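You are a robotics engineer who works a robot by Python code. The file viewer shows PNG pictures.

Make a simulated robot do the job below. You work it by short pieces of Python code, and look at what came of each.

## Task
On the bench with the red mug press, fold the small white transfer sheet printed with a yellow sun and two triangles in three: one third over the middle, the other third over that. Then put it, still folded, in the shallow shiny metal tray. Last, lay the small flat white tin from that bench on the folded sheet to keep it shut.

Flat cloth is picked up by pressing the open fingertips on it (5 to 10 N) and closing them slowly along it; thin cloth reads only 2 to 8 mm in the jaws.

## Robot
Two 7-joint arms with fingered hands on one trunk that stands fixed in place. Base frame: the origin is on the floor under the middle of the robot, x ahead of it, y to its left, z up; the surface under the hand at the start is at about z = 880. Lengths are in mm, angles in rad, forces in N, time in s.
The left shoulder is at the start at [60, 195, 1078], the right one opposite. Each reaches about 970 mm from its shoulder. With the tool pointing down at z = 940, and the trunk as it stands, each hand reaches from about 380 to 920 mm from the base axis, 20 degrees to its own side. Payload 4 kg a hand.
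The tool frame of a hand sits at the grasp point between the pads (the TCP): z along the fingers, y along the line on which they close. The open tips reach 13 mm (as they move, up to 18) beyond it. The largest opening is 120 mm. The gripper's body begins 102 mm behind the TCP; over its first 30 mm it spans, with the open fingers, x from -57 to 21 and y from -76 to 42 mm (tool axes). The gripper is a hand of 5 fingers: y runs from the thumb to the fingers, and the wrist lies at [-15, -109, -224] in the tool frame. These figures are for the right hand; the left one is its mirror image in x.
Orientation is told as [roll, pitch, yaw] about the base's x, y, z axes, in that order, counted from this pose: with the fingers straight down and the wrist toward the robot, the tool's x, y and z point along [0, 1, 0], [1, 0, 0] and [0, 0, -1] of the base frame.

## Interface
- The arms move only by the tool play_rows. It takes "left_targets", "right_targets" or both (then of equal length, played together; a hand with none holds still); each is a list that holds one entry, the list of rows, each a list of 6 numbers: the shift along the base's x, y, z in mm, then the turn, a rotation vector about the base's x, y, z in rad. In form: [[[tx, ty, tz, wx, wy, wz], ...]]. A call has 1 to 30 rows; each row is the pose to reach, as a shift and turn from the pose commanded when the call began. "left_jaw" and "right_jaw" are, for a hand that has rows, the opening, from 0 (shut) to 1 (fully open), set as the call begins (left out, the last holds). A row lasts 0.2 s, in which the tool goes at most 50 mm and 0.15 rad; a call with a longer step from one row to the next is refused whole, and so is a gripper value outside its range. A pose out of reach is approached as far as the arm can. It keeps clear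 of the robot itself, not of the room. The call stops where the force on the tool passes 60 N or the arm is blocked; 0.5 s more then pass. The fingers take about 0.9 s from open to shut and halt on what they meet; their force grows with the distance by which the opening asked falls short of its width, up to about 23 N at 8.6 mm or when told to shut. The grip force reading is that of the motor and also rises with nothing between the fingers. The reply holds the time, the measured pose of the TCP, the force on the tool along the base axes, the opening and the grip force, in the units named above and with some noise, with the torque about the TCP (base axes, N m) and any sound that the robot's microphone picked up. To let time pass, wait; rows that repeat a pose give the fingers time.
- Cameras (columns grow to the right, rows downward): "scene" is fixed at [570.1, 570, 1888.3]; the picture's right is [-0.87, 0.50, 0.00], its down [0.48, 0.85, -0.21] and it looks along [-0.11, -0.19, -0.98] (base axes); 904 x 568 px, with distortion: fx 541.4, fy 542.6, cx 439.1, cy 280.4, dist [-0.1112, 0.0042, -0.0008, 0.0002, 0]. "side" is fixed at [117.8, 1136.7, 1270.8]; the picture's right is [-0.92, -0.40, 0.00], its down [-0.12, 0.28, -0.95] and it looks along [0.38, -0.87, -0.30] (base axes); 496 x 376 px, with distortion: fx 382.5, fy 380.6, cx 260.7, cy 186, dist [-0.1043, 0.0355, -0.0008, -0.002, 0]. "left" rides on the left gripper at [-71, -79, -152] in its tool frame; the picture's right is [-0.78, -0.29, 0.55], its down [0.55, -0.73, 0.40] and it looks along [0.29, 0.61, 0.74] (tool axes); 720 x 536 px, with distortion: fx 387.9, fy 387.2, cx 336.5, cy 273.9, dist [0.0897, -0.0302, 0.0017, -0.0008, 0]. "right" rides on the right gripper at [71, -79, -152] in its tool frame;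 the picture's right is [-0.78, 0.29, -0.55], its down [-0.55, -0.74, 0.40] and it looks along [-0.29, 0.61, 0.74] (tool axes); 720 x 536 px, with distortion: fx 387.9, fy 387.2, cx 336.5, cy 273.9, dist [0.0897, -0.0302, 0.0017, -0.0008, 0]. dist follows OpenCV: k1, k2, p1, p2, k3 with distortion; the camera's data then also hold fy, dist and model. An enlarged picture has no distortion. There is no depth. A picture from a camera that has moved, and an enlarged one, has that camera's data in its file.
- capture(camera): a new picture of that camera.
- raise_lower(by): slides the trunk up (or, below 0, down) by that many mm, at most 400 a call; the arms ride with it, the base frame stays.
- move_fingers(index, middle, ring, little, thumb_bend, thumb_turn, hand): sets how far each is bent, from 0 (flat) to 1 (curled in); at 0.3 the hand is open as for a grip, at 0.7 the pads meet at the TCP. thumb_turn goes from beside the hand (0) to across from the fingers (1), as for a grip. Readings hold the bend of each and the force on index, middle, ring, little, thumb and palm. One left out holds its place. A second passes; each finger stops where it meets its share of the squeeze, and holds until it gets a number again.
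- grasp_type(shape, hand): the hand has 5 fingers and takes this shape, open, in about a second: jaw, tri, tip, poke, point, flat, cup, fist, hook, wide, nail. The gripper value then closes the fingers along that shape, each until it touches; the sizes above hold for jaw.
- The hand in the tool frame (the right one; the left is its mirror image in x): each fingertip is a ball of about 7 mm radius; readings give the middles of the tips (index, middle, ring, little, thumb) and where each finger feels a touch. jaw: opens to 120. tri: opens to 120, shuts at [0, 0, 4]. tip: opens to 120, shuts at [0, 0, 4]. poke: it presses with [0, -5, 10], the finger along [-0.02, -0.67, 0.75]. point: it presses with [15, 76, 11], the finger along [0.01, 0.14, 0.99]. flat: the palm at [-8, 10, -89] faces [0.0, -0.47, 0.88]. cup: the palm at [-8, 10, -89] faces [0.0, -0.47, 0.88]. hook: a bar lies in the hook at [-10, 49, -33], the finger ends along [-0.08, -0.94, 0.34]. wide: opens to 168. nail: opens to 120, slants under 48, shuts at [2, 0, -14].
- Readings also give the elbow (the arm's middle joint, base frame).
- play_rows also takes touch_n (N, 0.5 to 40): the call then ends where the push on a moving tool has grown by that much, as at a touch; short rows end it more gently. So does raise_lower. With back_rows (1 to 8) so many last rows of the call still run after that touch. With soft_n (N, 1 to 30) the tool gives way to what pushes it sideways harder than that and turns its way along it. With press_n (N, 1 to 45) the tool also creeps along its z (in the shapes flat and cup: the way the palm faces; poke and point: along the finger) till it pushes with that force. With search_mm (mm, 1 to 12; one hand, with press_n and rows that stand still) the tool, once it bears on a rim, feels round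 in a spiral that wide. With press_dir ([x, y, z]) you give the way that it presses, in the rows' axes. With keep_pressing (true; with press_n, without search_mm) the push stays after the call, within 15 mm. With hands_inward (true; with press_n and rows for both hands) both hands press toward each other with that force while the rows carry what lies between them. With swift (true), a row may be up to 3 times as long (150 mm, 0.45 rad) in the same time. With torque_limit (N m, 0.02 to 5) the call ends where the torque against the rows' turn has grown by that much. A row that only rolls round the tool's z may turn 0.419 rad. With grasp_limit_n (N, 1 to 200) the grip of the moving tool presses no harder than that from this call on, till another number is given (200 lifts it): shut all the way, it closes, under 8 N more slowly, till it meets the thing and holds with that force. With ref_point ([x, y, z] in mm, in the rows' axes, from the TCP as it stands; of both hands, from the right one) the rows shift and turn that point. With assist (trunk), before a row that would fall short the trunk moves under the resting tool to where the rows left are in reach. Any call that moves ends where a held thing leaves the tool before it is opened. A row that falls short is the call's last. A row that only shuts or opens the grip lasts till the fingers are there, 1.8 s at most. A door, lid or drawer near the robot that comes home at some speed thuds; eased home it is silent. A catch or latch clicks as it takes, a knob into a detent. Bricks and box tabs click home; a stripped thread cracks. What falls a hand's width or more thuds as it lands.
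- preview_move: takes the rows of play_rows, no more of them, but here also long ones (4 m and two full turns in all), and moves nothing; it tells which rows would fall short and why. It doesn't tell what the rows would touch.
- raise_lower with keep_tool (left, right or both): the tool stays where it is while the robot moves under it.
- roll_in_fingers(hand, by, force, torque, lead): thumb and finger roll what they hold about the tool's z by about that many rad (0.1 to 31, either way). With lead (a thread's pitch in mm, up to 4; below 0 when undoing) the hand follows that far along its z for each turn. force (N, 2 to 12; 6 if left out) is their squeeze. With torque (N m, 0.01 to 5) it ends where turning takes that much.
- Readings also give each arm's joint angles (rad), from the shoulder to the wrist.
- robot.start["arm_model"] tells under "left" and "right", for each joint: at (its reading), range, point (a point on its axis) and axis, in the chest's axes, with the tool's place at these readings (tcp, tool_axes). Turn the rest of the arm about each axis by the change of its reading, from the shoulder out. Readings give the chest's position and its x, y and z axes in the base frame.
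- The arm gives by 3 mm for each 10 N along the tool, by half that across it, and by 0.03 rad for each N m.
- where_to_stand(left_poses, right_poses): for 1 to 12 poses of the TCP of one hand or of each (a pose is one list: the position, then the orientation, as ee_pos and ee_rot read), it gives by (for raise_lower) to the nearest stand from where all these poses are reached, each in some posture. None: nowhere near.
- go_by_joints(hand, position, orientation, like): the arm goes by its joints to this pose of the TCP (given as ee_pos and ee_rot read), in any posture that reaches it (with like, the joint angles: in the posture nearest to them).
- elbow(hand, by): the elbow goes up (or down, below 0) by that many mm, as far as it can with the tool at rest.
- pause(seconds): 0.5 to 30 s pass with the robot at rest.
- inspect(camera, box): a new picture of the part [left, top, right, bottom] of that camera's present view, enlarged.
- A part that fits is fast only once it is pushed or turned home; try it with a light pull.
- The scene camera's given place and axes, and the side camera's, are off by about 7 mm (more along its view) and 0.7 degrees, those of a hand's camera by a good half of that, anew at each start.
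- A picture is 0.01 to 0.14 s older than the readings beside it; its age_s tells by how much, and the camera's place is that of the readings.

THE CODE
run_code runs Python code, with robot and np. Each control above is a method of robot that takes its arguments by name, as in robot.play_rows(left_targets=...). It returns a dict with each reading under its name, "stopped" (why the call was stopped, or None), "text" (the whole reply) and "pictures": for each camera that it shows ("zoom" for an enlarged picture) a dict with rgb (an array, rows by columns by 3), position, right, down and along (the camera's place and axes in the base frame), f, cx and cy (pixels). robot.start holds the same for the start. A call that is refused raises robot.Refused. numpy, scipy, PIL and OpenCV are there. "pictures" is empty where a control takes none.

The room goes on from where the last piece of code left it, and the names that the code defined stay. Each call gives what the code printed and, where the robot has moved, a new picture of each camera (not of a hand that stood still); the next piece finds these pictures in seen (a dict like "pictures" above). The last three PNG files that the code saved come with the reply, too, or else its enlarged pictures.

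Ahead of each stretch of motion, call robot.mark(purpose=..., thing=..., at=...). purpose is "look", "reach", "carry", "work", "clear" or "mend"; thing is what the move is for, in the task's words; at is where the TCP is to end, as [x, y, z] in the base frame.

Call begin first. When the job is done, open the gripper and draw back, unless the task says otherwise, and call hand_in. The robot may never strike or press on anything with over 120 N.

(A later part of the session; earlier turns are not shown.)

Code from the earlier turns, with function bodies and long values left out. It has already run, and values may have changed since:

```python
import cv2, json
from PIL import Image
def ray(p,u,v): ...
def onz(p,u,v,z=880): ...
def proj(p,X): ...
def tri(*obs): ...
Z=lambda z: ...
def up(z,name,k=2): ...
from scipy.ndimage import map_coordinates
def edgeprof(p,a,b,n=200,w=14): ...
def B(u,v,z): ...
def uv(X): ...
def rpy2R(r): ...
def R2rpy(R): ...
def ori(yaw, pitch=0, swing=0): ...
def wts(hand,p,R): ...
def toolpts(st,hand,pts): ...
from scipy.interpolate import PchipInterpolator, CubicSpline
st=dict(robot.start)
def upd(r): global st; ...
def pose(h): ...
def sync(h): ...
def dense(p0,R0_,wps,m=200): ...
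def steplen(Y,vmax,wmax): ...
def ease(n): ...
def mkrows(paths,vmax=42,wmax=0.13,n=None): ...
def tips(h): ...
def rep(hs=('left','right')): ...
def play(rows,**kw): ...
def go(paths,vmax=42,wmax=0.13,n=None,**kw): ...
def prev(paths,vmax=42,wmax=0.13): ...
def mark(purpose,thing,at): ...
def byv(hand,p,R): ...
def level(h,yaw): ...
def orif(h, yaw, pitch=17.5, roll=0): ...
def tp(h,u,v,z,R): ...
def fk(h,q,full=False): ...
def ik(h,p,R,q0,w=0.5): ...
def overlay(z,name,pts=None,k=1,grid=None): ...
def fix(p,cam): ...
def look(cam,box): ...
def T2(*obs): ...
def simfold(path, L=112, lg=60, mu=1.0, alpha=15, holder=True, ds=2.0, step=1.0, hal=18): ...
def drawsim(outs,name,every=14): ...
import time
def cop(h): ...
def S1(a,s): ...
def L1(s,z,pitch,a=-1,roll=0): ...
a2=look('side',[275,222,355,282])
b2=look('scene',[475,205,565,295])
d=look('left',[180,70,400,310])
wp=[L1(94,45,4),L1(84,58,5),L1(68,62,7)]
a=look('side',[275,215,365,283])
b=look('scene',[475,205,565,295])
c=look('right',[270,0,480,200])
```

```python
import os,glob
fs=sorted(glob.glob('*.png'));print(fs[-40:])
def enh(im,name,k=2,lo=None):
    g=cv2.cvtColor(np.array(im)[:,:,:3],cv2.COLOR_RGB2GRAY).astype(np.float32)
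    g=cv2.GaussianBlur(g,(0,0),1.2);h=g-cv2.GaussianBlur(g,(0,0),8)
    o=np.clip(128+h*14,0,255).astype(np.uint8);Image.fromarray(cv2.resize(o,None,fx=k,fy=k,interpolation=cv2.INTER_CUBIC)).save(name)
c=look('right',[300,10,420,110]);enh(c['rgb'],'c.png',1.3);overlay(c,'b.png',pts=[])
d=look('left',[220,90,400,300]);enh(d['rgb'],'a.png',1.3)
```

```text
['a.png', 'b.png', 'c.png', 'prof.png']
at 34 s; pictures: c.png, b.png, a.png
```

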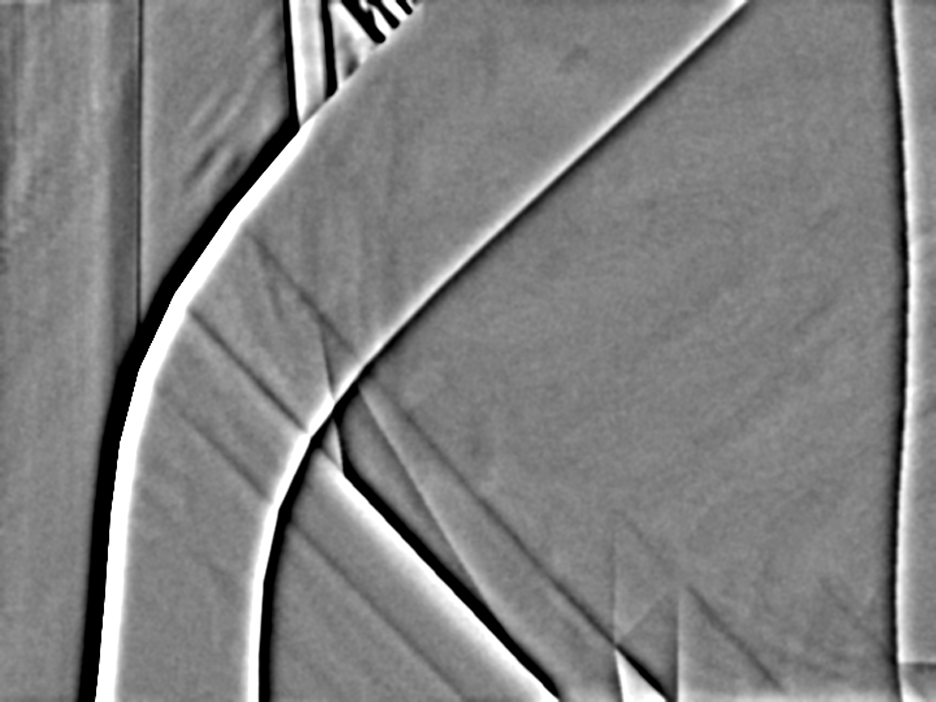

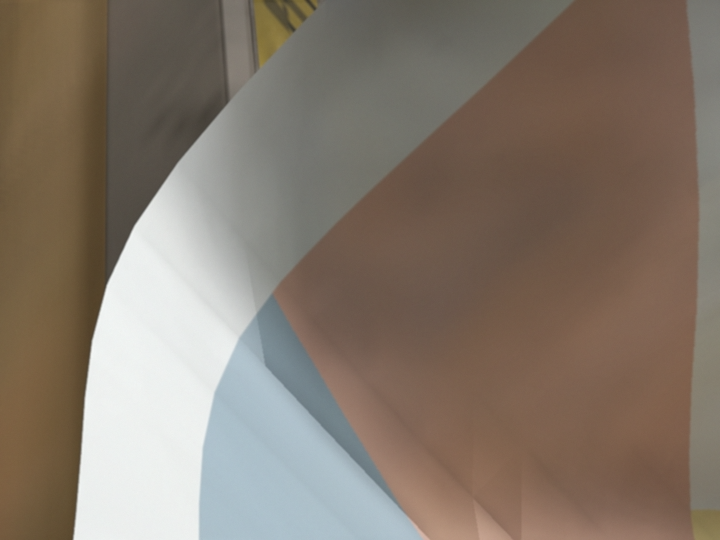

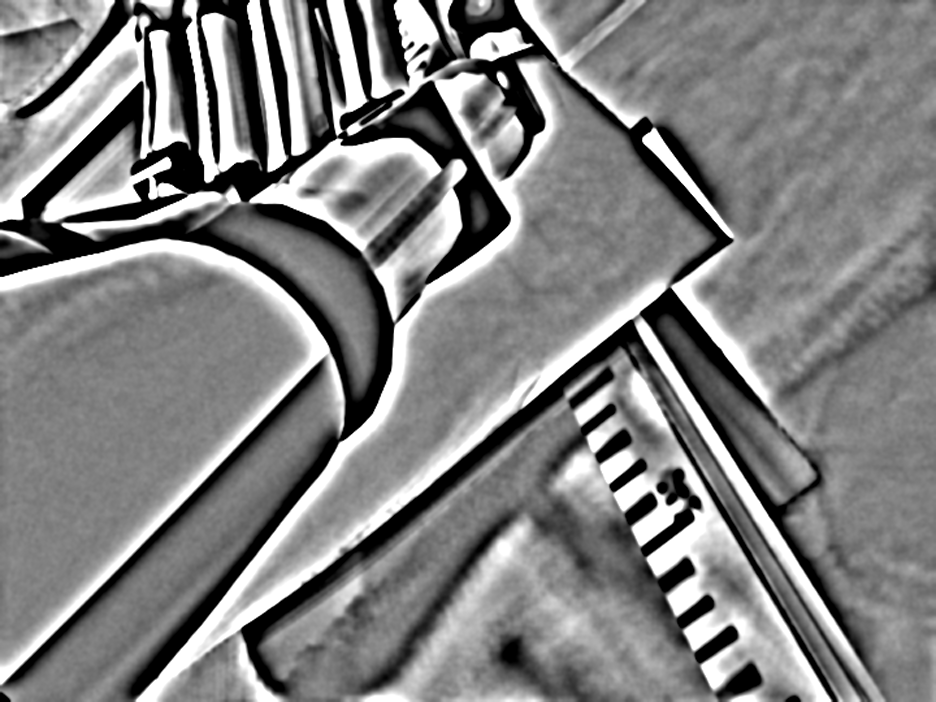

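```python
print(os.cpu_count())
import scipy.sparse as sp, scipy.linalg as sl
class Sheet:
    # coords: (a along fold, s from left edge, z)
    def __init__(S,N=10,lg=45,ks=300.,diag=0,yld=None,mu=1.0,edge=-45,quad=False):
        S.N=N;g=np.linspace(0,150,N);A,Sg=np.meshgrid(g-75,g,indexing='ij')
        S.X=np.c_[A.ravel(),Sg.ravel(),np.zeros(N*N)];S.X0=S.X.copy();T=[]
        for i in range(N-1):
            for j in range(N-1):
                p,q,r,s=i*N+j,(i+1)*N+j,(i+1)*N+j+1,i*N+j+1
                d=diag if diag<2 else (i+j)%2
                T+=[(p,q,r),(p,r,s)] if d==0 else [(p,q,s),(q,r,s)]
        S.T=np.array(T);E={}
        for t in T:
            for k in range(3): E.setdefault(tuple(sorted((t[k],t[(k+1)%3]))),[]).append((t[k],t[(k+1)%3],t[(k+2)%3]))
        S.E=np.array(list(E));S.l0=np.linalg.norm(S.X[S.E[:,0]]-S.X[S.E[:,1]],axis=1)
        S.H=np.array([(v[0][0],v[0][1],v[0][2],v[1][2]) for v in E.values() if len(v)==2])
        h=150/(N-1);le=np.linalg.norm(S.X[S.H[:,0]]-S.X[S.H[:,1]],axis=1)
        S.kb=le**2/h**2*(1.0);S.th0=np.zeros(len(S.H));S.ks=ks;S.yld=yld;S.mu=mu;S.edge=edge
        m=np.zeros(N*N);np.add.at(m,S.T.ravel(),h*h/6);S.w=m/lg**3;S.fr=[];S.prevC=None;S.thp=np.zeros(len(S.H));S.kc=30.
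    def hinge(S,X,jac=True):
        x0,x1,x2,x3=[X[S.H[:,k]] for k in range(4)];e=x1-x0;le=np.linalg.norm(e,axis=1)[:,None]
        n1=np.cross(e,x2-x0);n2=np.cross(x3-x0,e)
        th=np.arctan2((np.cross(n1,n2)*e).sum(1)/le[:,0],(n1*n2).sum(1));th=S.thp+(th-S.thp+np.pi)%(2*np.pi)-np.pi
        if not jac: return th
        g2=-le*n1/(n1**2).sum(1)[:,None];g3=-le*n2/(n2**2).sum(1)[:,None]
        t2=((x2-x0)*e).sum(1)[:,None]/le**2;t3=((x3-x0)*e).sum(1)[:,None]/le**2
        return th,np.stack([-(1-t2)*g2-(1-t3)*g3,-t2*g2-t3*g3,g2,g3],1)
    def close(S,X,C):
        a,b,c=[X[S.T[:,k]][None] for k in range(3)];P=C[:,None];ab=b-a;ac=c-a;ap=P-a
        d00=(ab*ab).sum(-1);d01=(ab*ac).sum(-1);d11=(ac*ac).sum(-1);d20=(ap*ab).sum(-1);d21=(ap*ac).sum(-1);den=d00*d11-d01**2
        v=(d11*d20-d01*d21)/den;w=(d00*d21-d01*d20)/den;z=0*v
        t1=np.clip(d20/d00,0,1);t2=np.clip(d21/d11,0,1);bc=c-b;t3=np.clip(((P-b)*bc).sum(-1)/(bc*bc).sum(-1),0,1)
        Bs=np.stack([np.stack(x,-1) for x in[(1-v-w,v,w),(1-t1,t1,z),(1-t2,z,t2),(z,1-t3,t3)]])
        Q=Bs[...,0:1]*a+Bs[...,1:2]*b+Bs[...,2:3]*c;D=np.linalg.norm(Q-P,axis=-1);D[0][(Bs[0]<0).any(-1)]=1e9
        k=D.argmin(0);i,j=np.indices(k.shape);return D[k,i,j],Bs[k,i,j],Q[k,i,j]
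    def ev(S,X,C,pins,Xp,damp,jac=True):
        n=X.size;rows=[];
        d=X[S.E[:,0]]-X[S.E[:,1]];l=np.linalg.norm(d,axis=1);u=d/l[:,None];re=l-S.l0
        terms=[(S.E,np.stack([u,-u],1),re,np.full(len(l),S.ks))]
        if jac: th,J=S.hinge(X)
        else: th,J=S.hinge(X,False),None
        terms.append((S.H,J,th-S.th0,S.kb))
        ov=np.where(abs(th)>3.0)[0]
        if len(ov): terms.append((S.H[ov],J[ov] if jac else None,th[ov]-3.0*np.sign(th[ov]),np.full(len(ov),200.)))
        i=np.where((X[:,2]<0)&(X[:,0]>S.edge))[0]
        if len(i): terms.append((i[:,None],np.tile([[[0,0,1.]]],(len(i),1,1)),X[i,2],np.full(len(i),S.kc)))
        S.con=None
        if len(C):
            D,Bc,Q=S.close(X,C[:,:3]);i,j=np.where(D<C[:,3:4])
            if len(i):
                nn=(Q[i,j]-C[i,:3])/D[i,j][:,None];terms.append((S.T[j],Bc[i,j][:,:,None]*nn[:,None],D[i,j]-C[i,3],np.full(len(i),S.kc)))
                S.con=(i,j,Bc[i,j],nn,S.kc*(C[i,3]-D[i,j]))
        for (ti,bw,P) in pins:
            for k in range(3): terms.append((S.T[ti][None],bw[None,:,None]*np.eye(3)[k][None,None],np.array([bw@X[S.T[ti],k]-P[k]]),np.array([S.kc])))
        E=sum(.5*(k*r*r).sum() for _,_,r,k in terms)+S.w@X[:,2]+.5*damp*((X-Xp)**2).sum()
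        for (i,j,bw,nn,lam) in S.fr:
            dx=(bw[:,:,None]*(X-Xp)[S.T[j]]).sum(1)-S.dC[i];dx=dx-(dx*nn).sum(1)[:,None]*nn;q=np.sqrt((dx**2).sum(1)+.05**2);E+=(S.mu*lam*q).sum()
            Pm=np.eye(3)[None]-nn[:,:,None]*nn[:,None]
            for k in range(3): terms.append((S.T[j],bw[:,:,None]*Pm[:,k][:,None],dx[:,k],S.mu*lam/q))
        if not jac: return E
        I=[];Jc=[];Vv=[];R=[];K=[];o=0
        for idx,J,r,k in terms:
            m=len(r);cols=(idx[:,:,None]*3+np.arange(3)).reshape(m,-1)
            I.append(np.repeat(np.arange(o,o+m),cols.shape[1]));Jc.append(cols.ravel());Vv.append(J.reshape(m,-1).ravel());R.append(r);K.append(k);o+=m
        Jm=sp.csr_matrix((np.concatenate(Vv),(np.concatenate(I),np.concatenate(Jc))),shape=(o,n));R=np.concatenate(R);K=np.concatenate(K)
        g=Jm.T@(K*R)+damp*(X-Xp).ravel();g[2::3]+=S.w
        return E,g,(Jm.T@sp.diags(K)@Jm).toarray()+damp*np.eye(n)
    def step(S,C,pins=(),it=12,damp=2e-5):
        C=np.array(C,float).reshape(-1,4);S.dC=C[:,:3]-S.prevC[:,:3] if S.prevC is not None and len(S.prevC)==len(C) else 0*C[:,:3]
        Xp=S.X.copy();X=S.X.copy();lm=1e-3
        for _ in range(it):
            E,g,H=S.ev(X,C,pins,Xp,damp)
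            for _ in range(8):
                cf=sl.cho_factor(H+lm*np.eye(len(g)),check_finite=False);dx=-sl.cho_solve(cf,g,check_finite=False).reshape(-1,3)
                mx=abs(dx).max();dx*=min(1,3/(mx+1e-9))
                d=X[S.E[:,0]]-X[S.E[:,1]];l=np.linalg.norm(d,axis=1);u=d/l[:,None];dd=dx[S.E[:,0]]-dx[S.E[:,1]]
                r2=np.linalg.norm(d+dd,axis=1)-l-(u*dd).sum(1);g2=np.zeros_like(X);np.add.at(g2,S.E[:,0],S.ks*r2[:,None]*u);np.add.at(g2,S.E[:,1],-S.ks*r2[:,None]*u)
                dx=dx-sl.cho_solve(cf,g2.ravel(),check_finite=False).reshape(-1,3)
                if S.ev(X+dx,C,pins,Xp,damp,False)<E: X=X+dx;lm=max(lm/5,1e-5);break
                lm*=8
            if abs(dx).max()<0.01 and lm<1e-3: break
        S.ev(X,C,pins,Xp,damp,False);S.fr=[S.con] if S.con is not None else [];S.X=X;S.prevC=C
        S.thp=S.hinge(X,False)
        if S.yld: e=S.thp-S.th0;S.th0+=e-np.clip(e,-S.yld,S.yld)
    def pin(S,a,s):
        D,Bc,Q=S.close(S.X0,np.array([[a,s,0.]]));j=D[0].argmin();return (j,Bc[0,j],np.array([a,s,0.]))
def drawS(items,name):
    img=np.full((250*len(items),1000,3),255,np.uint8)
    for r,(lab,X,E,C) in enumerate(items):
        views=[lambda P:np.c_[170-1.4*(P[:,1]-75),125+1.4*P[:,0]],lambda P:np.c_[500-1.8*(P[:,1]-75),220-1.8*P[:,2]],lambda P:np.c_[830+1.8*P[:,0],220-1.8*P[:,2]]]
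        for f in views:
            q=(f(X)+[0,250*r]).astype(int)
            for i,j in E: cv2.line(img,tuple(q[i].tolist()),tuple(q[j].tolist()),(int(min(255,max(0,X[i,2]*3.5))),60,120),1,cv2.LINE_AA)
            for c in (f(np.array(C)[:,:3])+[0,250*r]).astype(int): cv2.circle(img,tuple(c.tolist()),11,(0,170,0),1)
        cv2.putText(img,lab,(330,250*r+20),0,.5,(0,0,0))
    Image.fromarray(img).save(name)
def polyl(path,step=1.5):
    path=np.array(path,float);t=np.r_[0,np.cumsum(np.linalg.norm(np.diff(path[:,:2],axis=0),axis=1))];ss=np.linspace(0,t[-1],int(t[-1]/step)+2)
    return np.stack([np.interp(ss,t,path[:,j]) for j in range(path.shape[1])],1)
def plow(s,z,a=0): return [(a,s,z,8),(a-22,s-11,z+6,8),(a+22,s-9,z+6,8)]
t0=time.time();items=[]
for N,ks in((7,300),(10,300)):
    S=Sheet(N,ks=ks);pins=[S.pin(19,111),S.pin(-6,116),S.pin(37,130)]
    for path in([(18,-9),(18,15),(23,30),(38,51),(60,62),(82,62)],[(82,62),(95,50),(98,38),(94,33)]):
        for s,z in polyl(path,2): S.step(plow(s,z),pins)
        items.append((f'N{N} ks{ks} corners {S.X[0]} {S.X[N*(N//2)]} {S.X[N*(N-1)]}',S.X.copy(),S.E,plow(s,z)))
    print(time.time()-t0)
drawS(items,'a.png')
```

```text
2
4.245710849761963
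12.124097108840942
at 34 s; pictures: a.png
```

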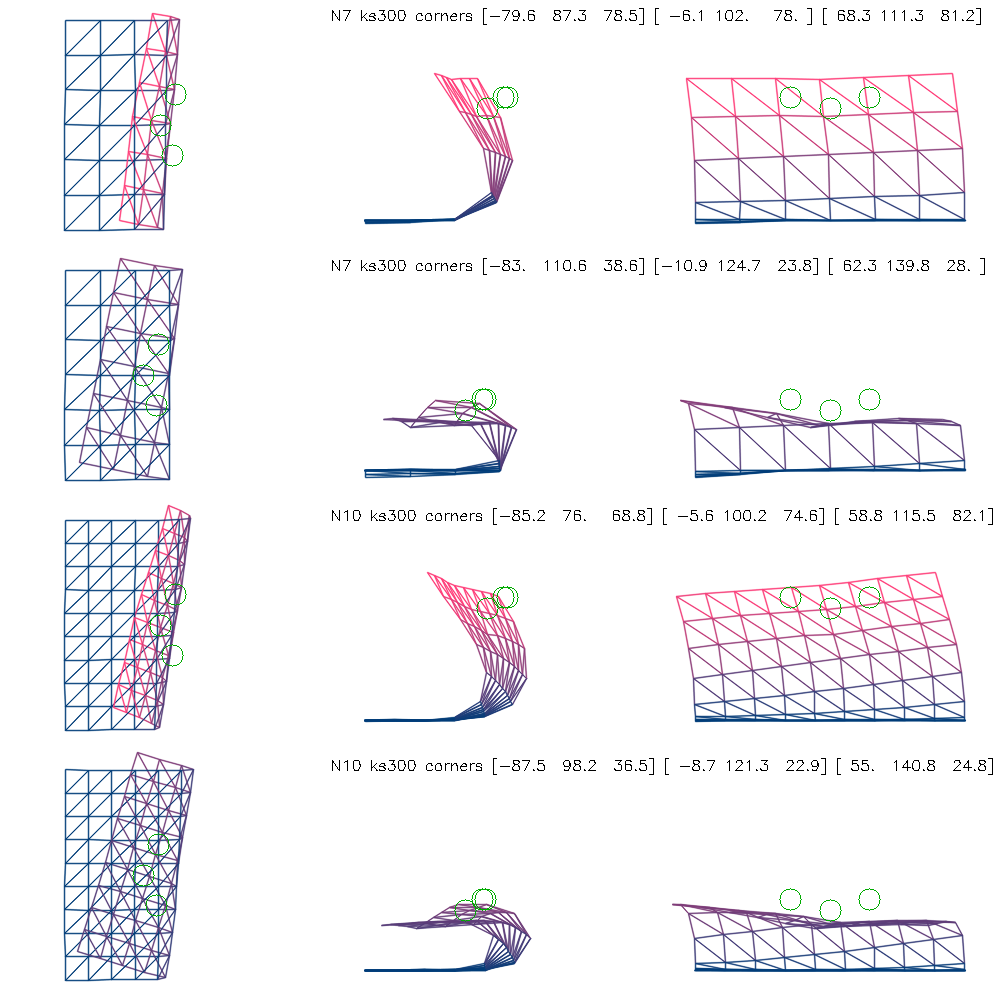

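```python
t0=time.time();items=[]
for N,ks,dg in((10,1.0,0),(10,0.15,0),(7,0.5,2),(10,3,2)):
    S=Sheet(N,lg=55,ks=ks,diag=dg,mu=1.5);S.kc=max(ks,1.);pins=[S.pin(19,111),S.pin(-6,116),S.pin(37,130)]
    for path in([(18,-9),(18,15),(23,30),(38,51),(60,62),(82,62)],[(82,62),(95,50),(98,38),(94,33)]):
        for s,z in polyl(path,2): S.step(plow(s,z),pins)
        items.append((f'N{N} ks{ks} d{dg} {S.X[0]} {S.X[N*(N//2)]} {S.X[N*(N-1)]}',S.X.copy(),S.E,plow(s,z)))
    print(time.time()-t0)
drawS(items[:4],'a.png');drawS(items[4:],'b.png')
```

```text
3.866419792175293
7.093760013580322
9.680298089981079
14.271748542785645
at 34 s; pictures: a.png, b.png
```

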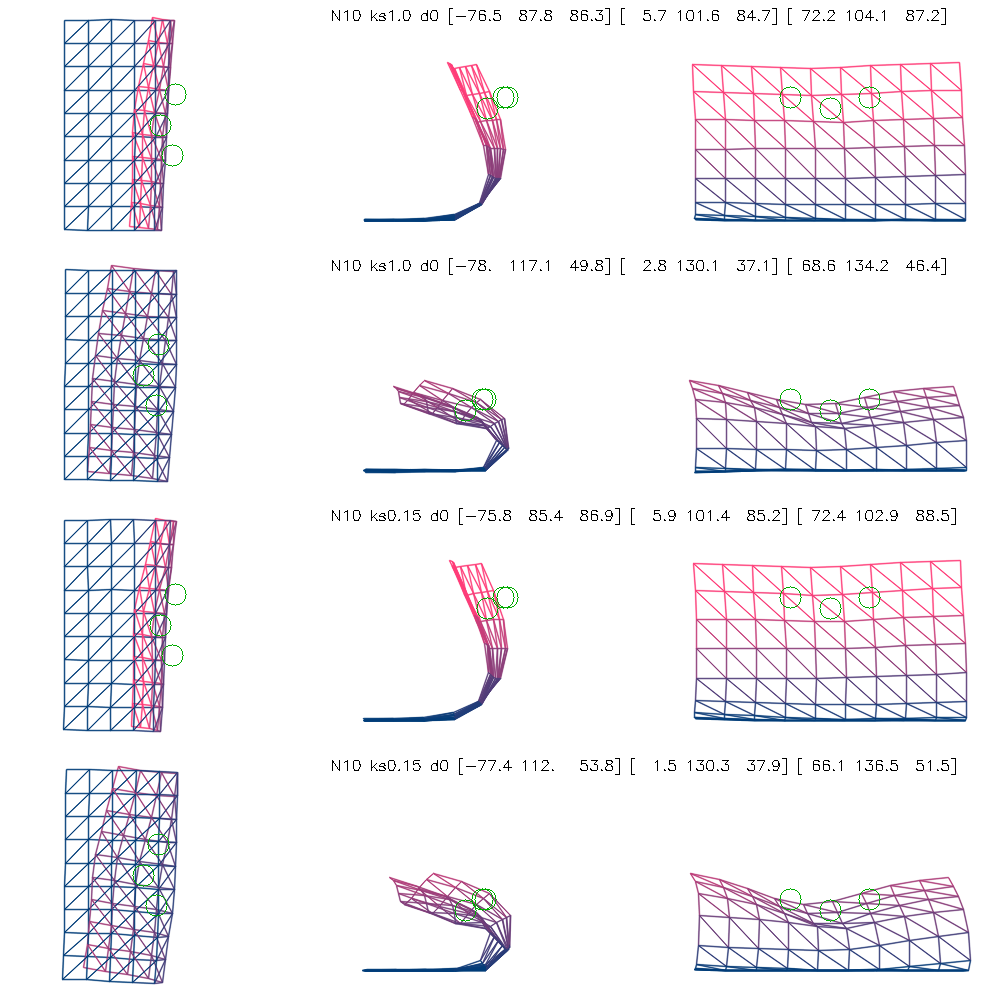

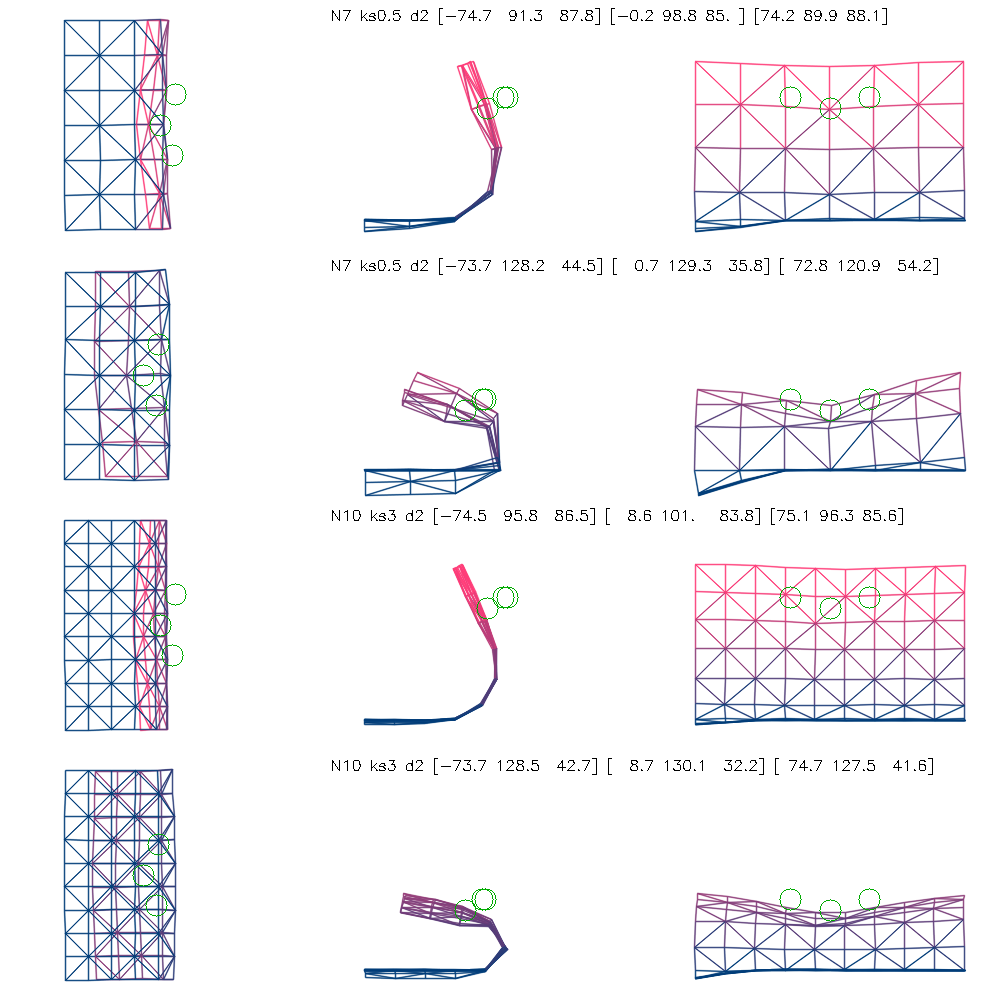

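```python
from scipy.spatial import Delaunay
def remesh(S,P,T,lg):
    P=np.array(P,float);S.X=np.c_[P,np.zeros(len(P))];S.X0=S.X.copy();T=[tuple(t) for t in T]
    ar=lambda t:.5*np.cross(S.X[t[1]]-S.X[t[0]],S.X[t[2]]-S.X[t[0]])[2]
    T=[t if ar(t)>0 else (t[0],t[2],t[1]) for t in T if abs(ar(t))>1e-6];S.T=np.array(T);E={}
    for t in T:
        for k in range(3): E.setdefault(tuple(sorted((t[k],t[(k+1)%3]))),[]).append((t[k],t[(k+1)%3],t[(k+2)%3]))
    S.E=np.array(list(E));S.l0=np.linalg.norm(S.X[S.E[:,0]]-S.X[S.E[:,1]],axis=1)
    Hs=[v for v in E.values() if len(v)==2];S.H=np.array([(v[0][0],v[0][1],v[0][2],v[1][2]) for v in Hs])
    le=np.linalg.norm(S.X[S.H[:,0]]-S.X[S.H[:,1]],axis=1);S.kb=le**2/np.array([ar(v[0])+ar(v[1]) for v in Hs])
    S.th0=np.zeros(len(S.H));S.thp=S.th0.copy();m=np.zeros(len(P))
    for t in T: m[list(t)]+=ar(t)/3
    S.w=m/lg**3
def stag(nr,nc,along_s=True):
    P=[]
    for i in range(nr):
        xs=np.linspace(0,150,nc) if i%2==0 else np.r_[0,(np.arange(nc-1)+.5)*150/(nc-1),150]
        for x in xs: P.append((i*150/(nr-1)-75,x) if along_s else (x-75,i*150/(nr-1)))
    return P,Delaunay(P).simplices
def cor(S): return ' '.join(str(np.round(S.X[np.linalg.norm(S.X0[:,:2]-q,axis=1).argmin()]).astype(int)) for q in([-75,0],[0,0],[75,0],[75,150]))
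def trial(S,lab,items):
    pins=[S.pin(19,111),S.pin(-6,116),S.pin(37,130)]
    for path in([(18,-9),(18,15),(23,30),(38,51),(60,62),(82,62)],[(82,62),(95,50),(98,38),(94,31)]):
        for s,z in polyl(path,2): S.step(plow(s,z),pins)
        items.append((lab+' '+cor(S),S.X.copy(),S.E,plow(s,z)))
t0=time.time();items=[]
S=Sheet(7,lg=45,ks=300,mu=1.5);remesh(S,*stag(9,8),45);trial(S,'stag',items)
S=Sheet(7,lg=30,ks=300,mu=3,diag=2);trial(S,'N7 alt lg30',items)
S=Sheet(5,lg=45,ks=300,mu=3,diag=1);trial(S,'N5',items)
S=Sheet(10,lg=30,ks=300,mu=5,diag=1);trial(S,'N10 mu5 lg30',items)
print(time.time()-t0)
drawS(items[:4],'a.png');drawS(items[4:],'b.png')
```

```text
27.305416584014893
at 34 s; pictures: a.png, b.png
```

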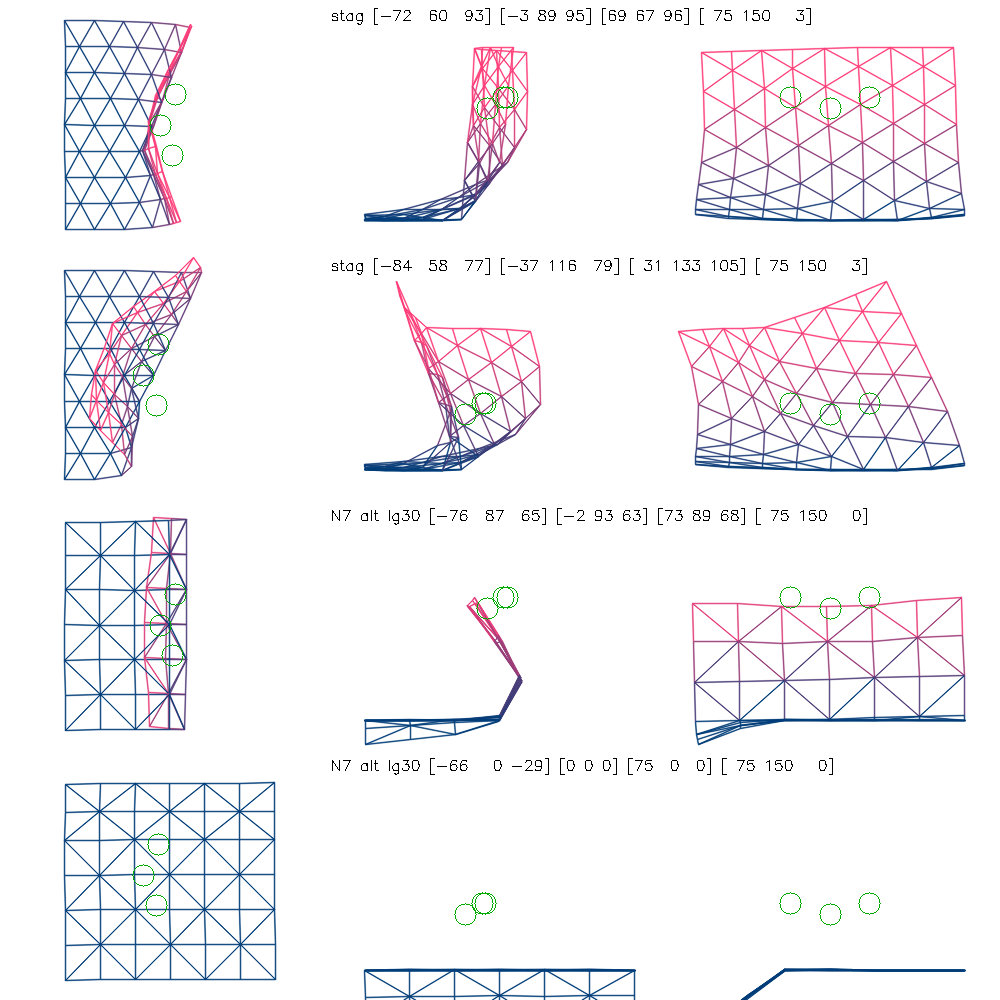

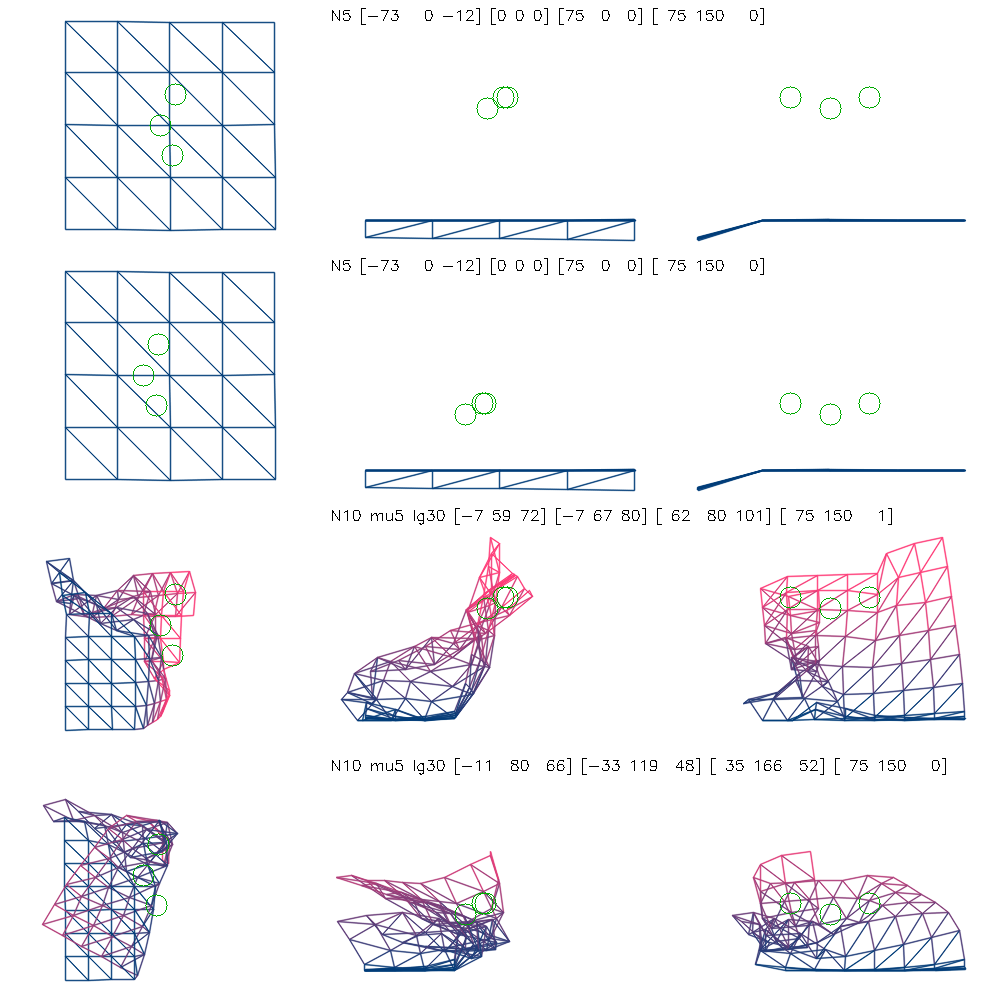

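```python
e1=look('scene',[518,205,560,255]);e2=look('scene',[515,245,557,298])
def crop(p,x0,y0,x1,y1,k): return cv2.resize(p['rgb'][y0:y1,x0:x1],None,fx=k,fy=k,interpolation=cv2.INTER_CUBIC)
print(e1['rgb'].shape,e1['f'],e2['f'])
e0=look('scene',[490,205,570,298]);print(e0['f'])
Image.fromarray(crop(e0,330,0,700,571,2)).save('a.png')
e3=look('right',[400,0,600,220]);overlay(e3,'b.png',pts=[])
Image.fromarray(crop(a2,0,60,300,300,3)).save('c.png')
```

```text
(571, 904, 3) 6137.7 5812.8
3301.0
at 34 s; pictures: a.png, b.png, c.png
```

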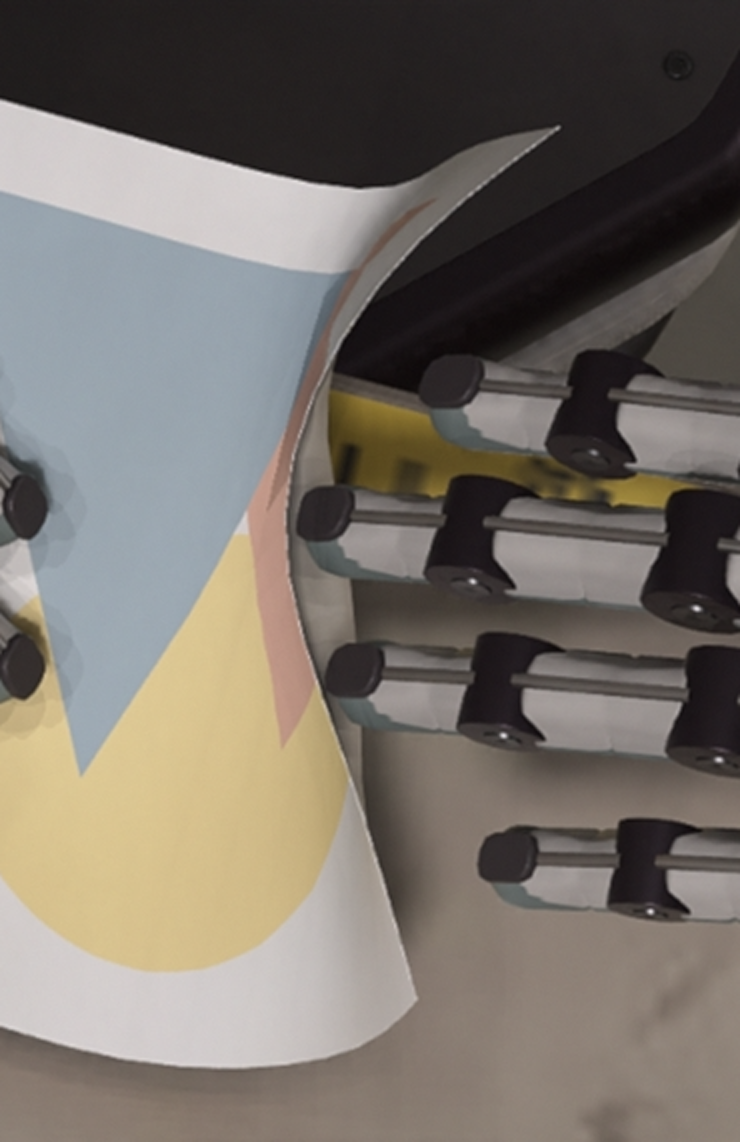

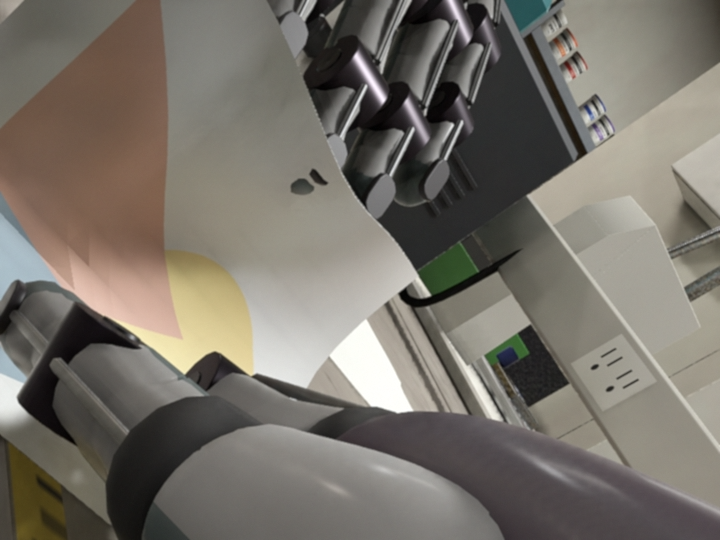

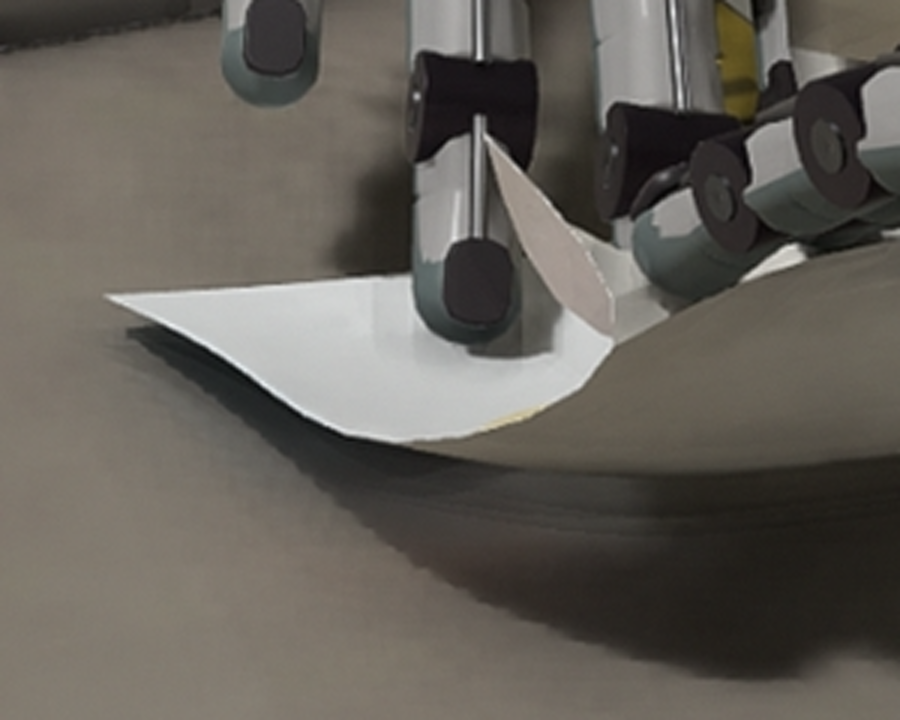

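```python
def trace(p,pts,w=5,step=2.0):
    g=p['rgb'].astype(float).mean(2);pts=np.array(pts,float)
    t=np.r_[0,np.cumsum(np.linalg.norm(np.diff(pts,axis=0),axis=1))];f=PchipInterpolator(t,pts);out=[]
    ds=np.arange(-w,w+.01,.25)
    for s in np.arange(0,t[-1],step):
        c=f(s);d=f(s,1);d/=np.linalg.norm(d);n=np.array([-d[1],d[0]]);P=c+ds[:,None]*n
        v=abs(np.gradient(map_coordinates(g,[P[:,1],P[:,0]],order=1)));v=np.where(v>.5*v.max(),v,0);out.append(c+n*(v@ds)/v.sum())
    return np.array(out)
cr=look('right',[290,0,450,150]);overlay(cr,'b.png',pts=[])
cs=look('scene',[490,200,570,260]);overlay(cs,'a.png',pts=[])
cl=look('left',[290,80,400,190]);overlay(cl,'c.png',pts=[])
```

```text
at 34 s; pictures: b.png, a.png, c.png
```

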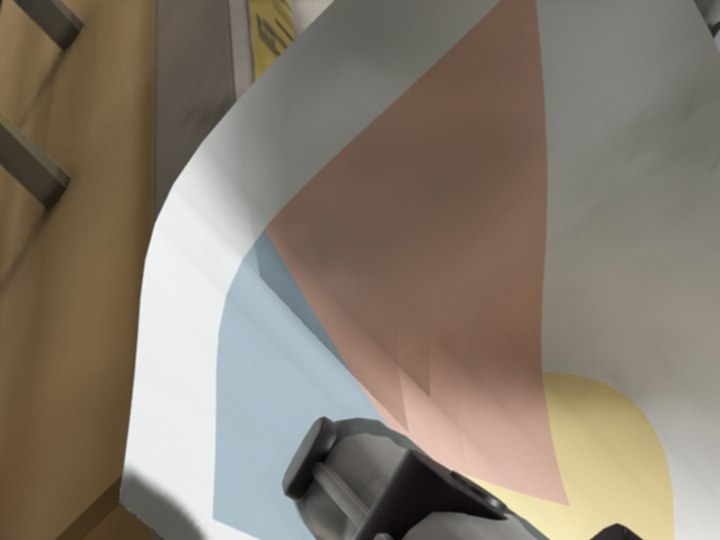

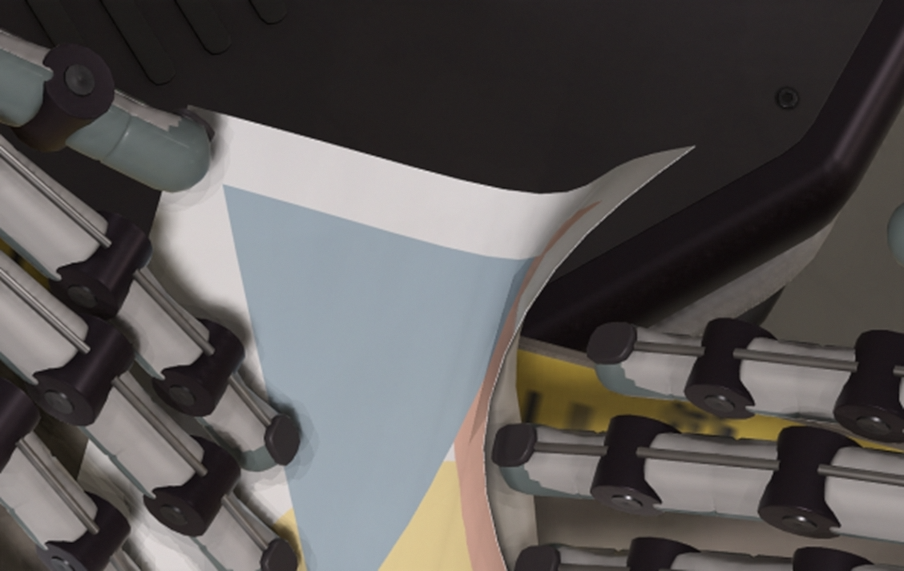

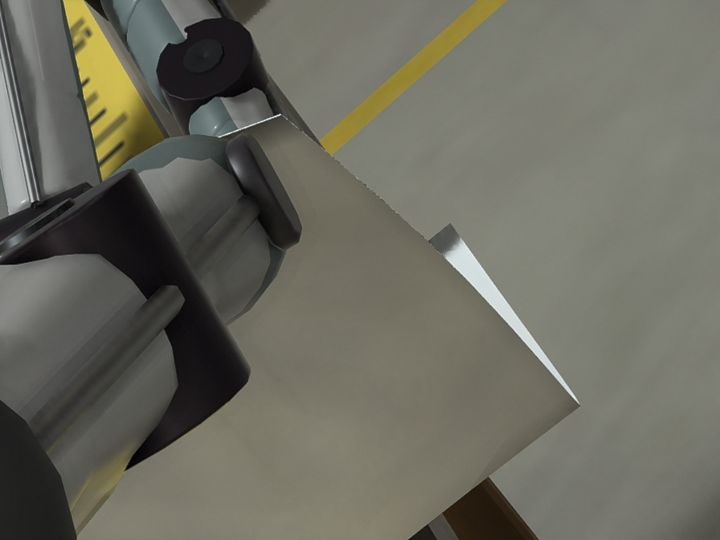

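```python
tr=trace(cr,[(124,470),(131,400),(140,320),(145,260),(155,222),(173,183),(202,142),(240,97),(285,50),(332,3)])
ts=trace(cs,[(192,107),(300,136),(400,164),(480,183),(540,193),(580,187),(610,170),(650,154),(692,146)])
def stereo(p1,t1,p2,t2):
    R2=np.array([ray(p2,*q)[1] for q in t2]);o2=np.array(p2['position']);out=[]
    for q in t1:
        o,d=ray(p1,*q);n=np.cross(d,o2-o);n/=np.linalg.norm(n);e=R2@n
        k=np.where(e[:-1]*e[1:]<0)[0]
        if len(k)==0: out.append([np.nan]*3);continue
        k=k[0];f=e[k]/(e[k]-e[k+1]);out.append(uv(tri((p1,*q),(p2,*(t2[k]*(1-f)+t2[k+1]*f)))[0]))
    return np.array(out)
X3=stereo(cr,tr,cs,ts);print(X3[::14])
def plot(series,name,h=260):
    img=np.full((h*len(series),1000,3),255,np.uint8)
    for i,(x,y,lab) in enumerate(series):
        ok=np.isfinite(x)&np.isfinite(y);x=x[ok];y=y[ok];lo,hi=y.min(),y.max()
        fx=lambda v:40+(v-x.min())/(x.max()-x.min())*940
        for v in np.arange(np.ceil(x.min()/10)*10,x.max(),10):
            cv2.line(img,(int(fx(v)),i*h+15),(int(fx(v)),i*h+h-18),(225,225,225));cv2.putText(img,'%d'%v,(int(fx(v))-8,i*h+h-4),0,.35,(0,0,0))
        cv2.polylines(img,[np.c_[fx(x),i*h+h-20-(y-lo)/(hi-lo)*(h-40)].astype(np.int32)],False,(200,0,0),1)
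        cv2.putText(img,'%s %.1f..%.1f'%(lab,lo,hi),(50,i*h+14),0,.45,(0,0,0))
    Image.fromarray(img).save(name)
from scipy.ndimage import gaussian_filter1d as gf
ok=np.isfinite(X3[:,0]);Xs=gf(X3[ok],4,axis=0,mode='nearest');arc=np.r_[0,np.cumsum(np.linalg.norm(np.diff(Xs,axis=0),axis=1))]+np.linalg.norm(Xs[0]-[417.5,27.5,880])
d=gf(tr[ok],1.2,axis=0,order=1,mode='nearest');ang=np.degrees(np.arctan2(d[:,0],-d[:,1]))
tt=trace(e0,np.array([(555,130),(480,185),(400,262),(340,345),(305,420),(289,500),(288,570),(305,650),(335,740),(370,850),(415,990)])/2+[330,0],w=3,step=1.5)
d2=gf(tt,4,axis=0,order=1,mode='nearest');ang2=np.degrees(np.arctan2(d2[:,0],d2[:,1]));P2=np.array([uv(onz(e0,*q,955)) for q in gf(tt,3,axis=0,mode='nearest')]);arc2=np.r_[0,np.cumsum(np.linalg.norm(np.diff(P2,axis=0),axis=1))]
plot([(arc[3:-3],ang[3:-3],'near edge from right'),(arc2[5:-5],ang2[5:-5],'top edge from near')],'a.png',380)
```

```text
[[422.7  26.8 886.2]
 [422.7  32.4 886.6]
 [422.9  38.3 887. ]
 [423.1  44.6 887.2]
 [423.3  51.4 887.3]
 [423.5  58.5 887.5]
 [423.7  66.1 887.5]
 [424.   73.9 887.7]
 [424.4  81.2 888.4]
 [424.6  87.8 889.6]
 [425.1  93.1 891.7]
 [425.5  97.3 894.3]
 [425.8 100.2 897.4]
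 [426.2 102.3 900.7]
 [426.4 103.7 904.3]
 [426.8 104.9 907.9]
 [427.  105.8 911.5]
 [427.4 106.4 915.1]
 [427.7 107.  918.7]
 [428.  107.5 922.3]]
at 34 s; pictures: a.png
```

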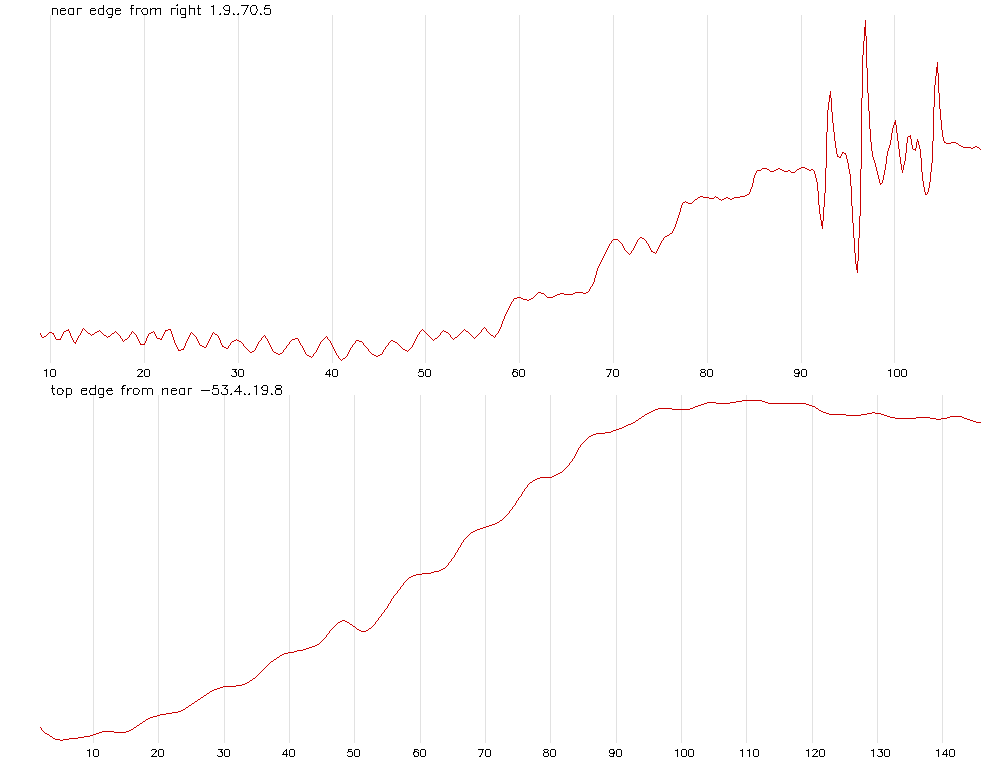

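```python
def trial(S,lab,items,h=2):
    pins=[S.pin(19,111),S.pin(-6,116),S.pin(37,130)];S.edge=-100
    for z in np.arange(-14,14,1.5): S.step(plow(18,z),pins)
    for path in([(18,15),(23,30),(38,51),(60,62),(82,62)],[(82,62),(95,50),(98,38),(94,31)]):
        for s,z in polyl(path,h): S.step(plow(s,z),pins)
        items.append((lab+' '+cor(S),S.X.copy(),S.E,plow(s,z)))
t0=time.time();items=[]
for N,dg,lg,ks in((5,0,50,100),(5,1,50,100),(5,2,50,100),(9,1,45,100)):
    S=Sheet(N,lg=lg,ks=ks,mu=1.5,diag=dg);trial(S,f'N{N} d{dg}',items)
print(time.time()-t0)
drawS(items[:4],'a.png');drawS(items[4:],'b.png')
```

```text
13.724928617477417
at 34 s; pictures: a.png, b.png
```

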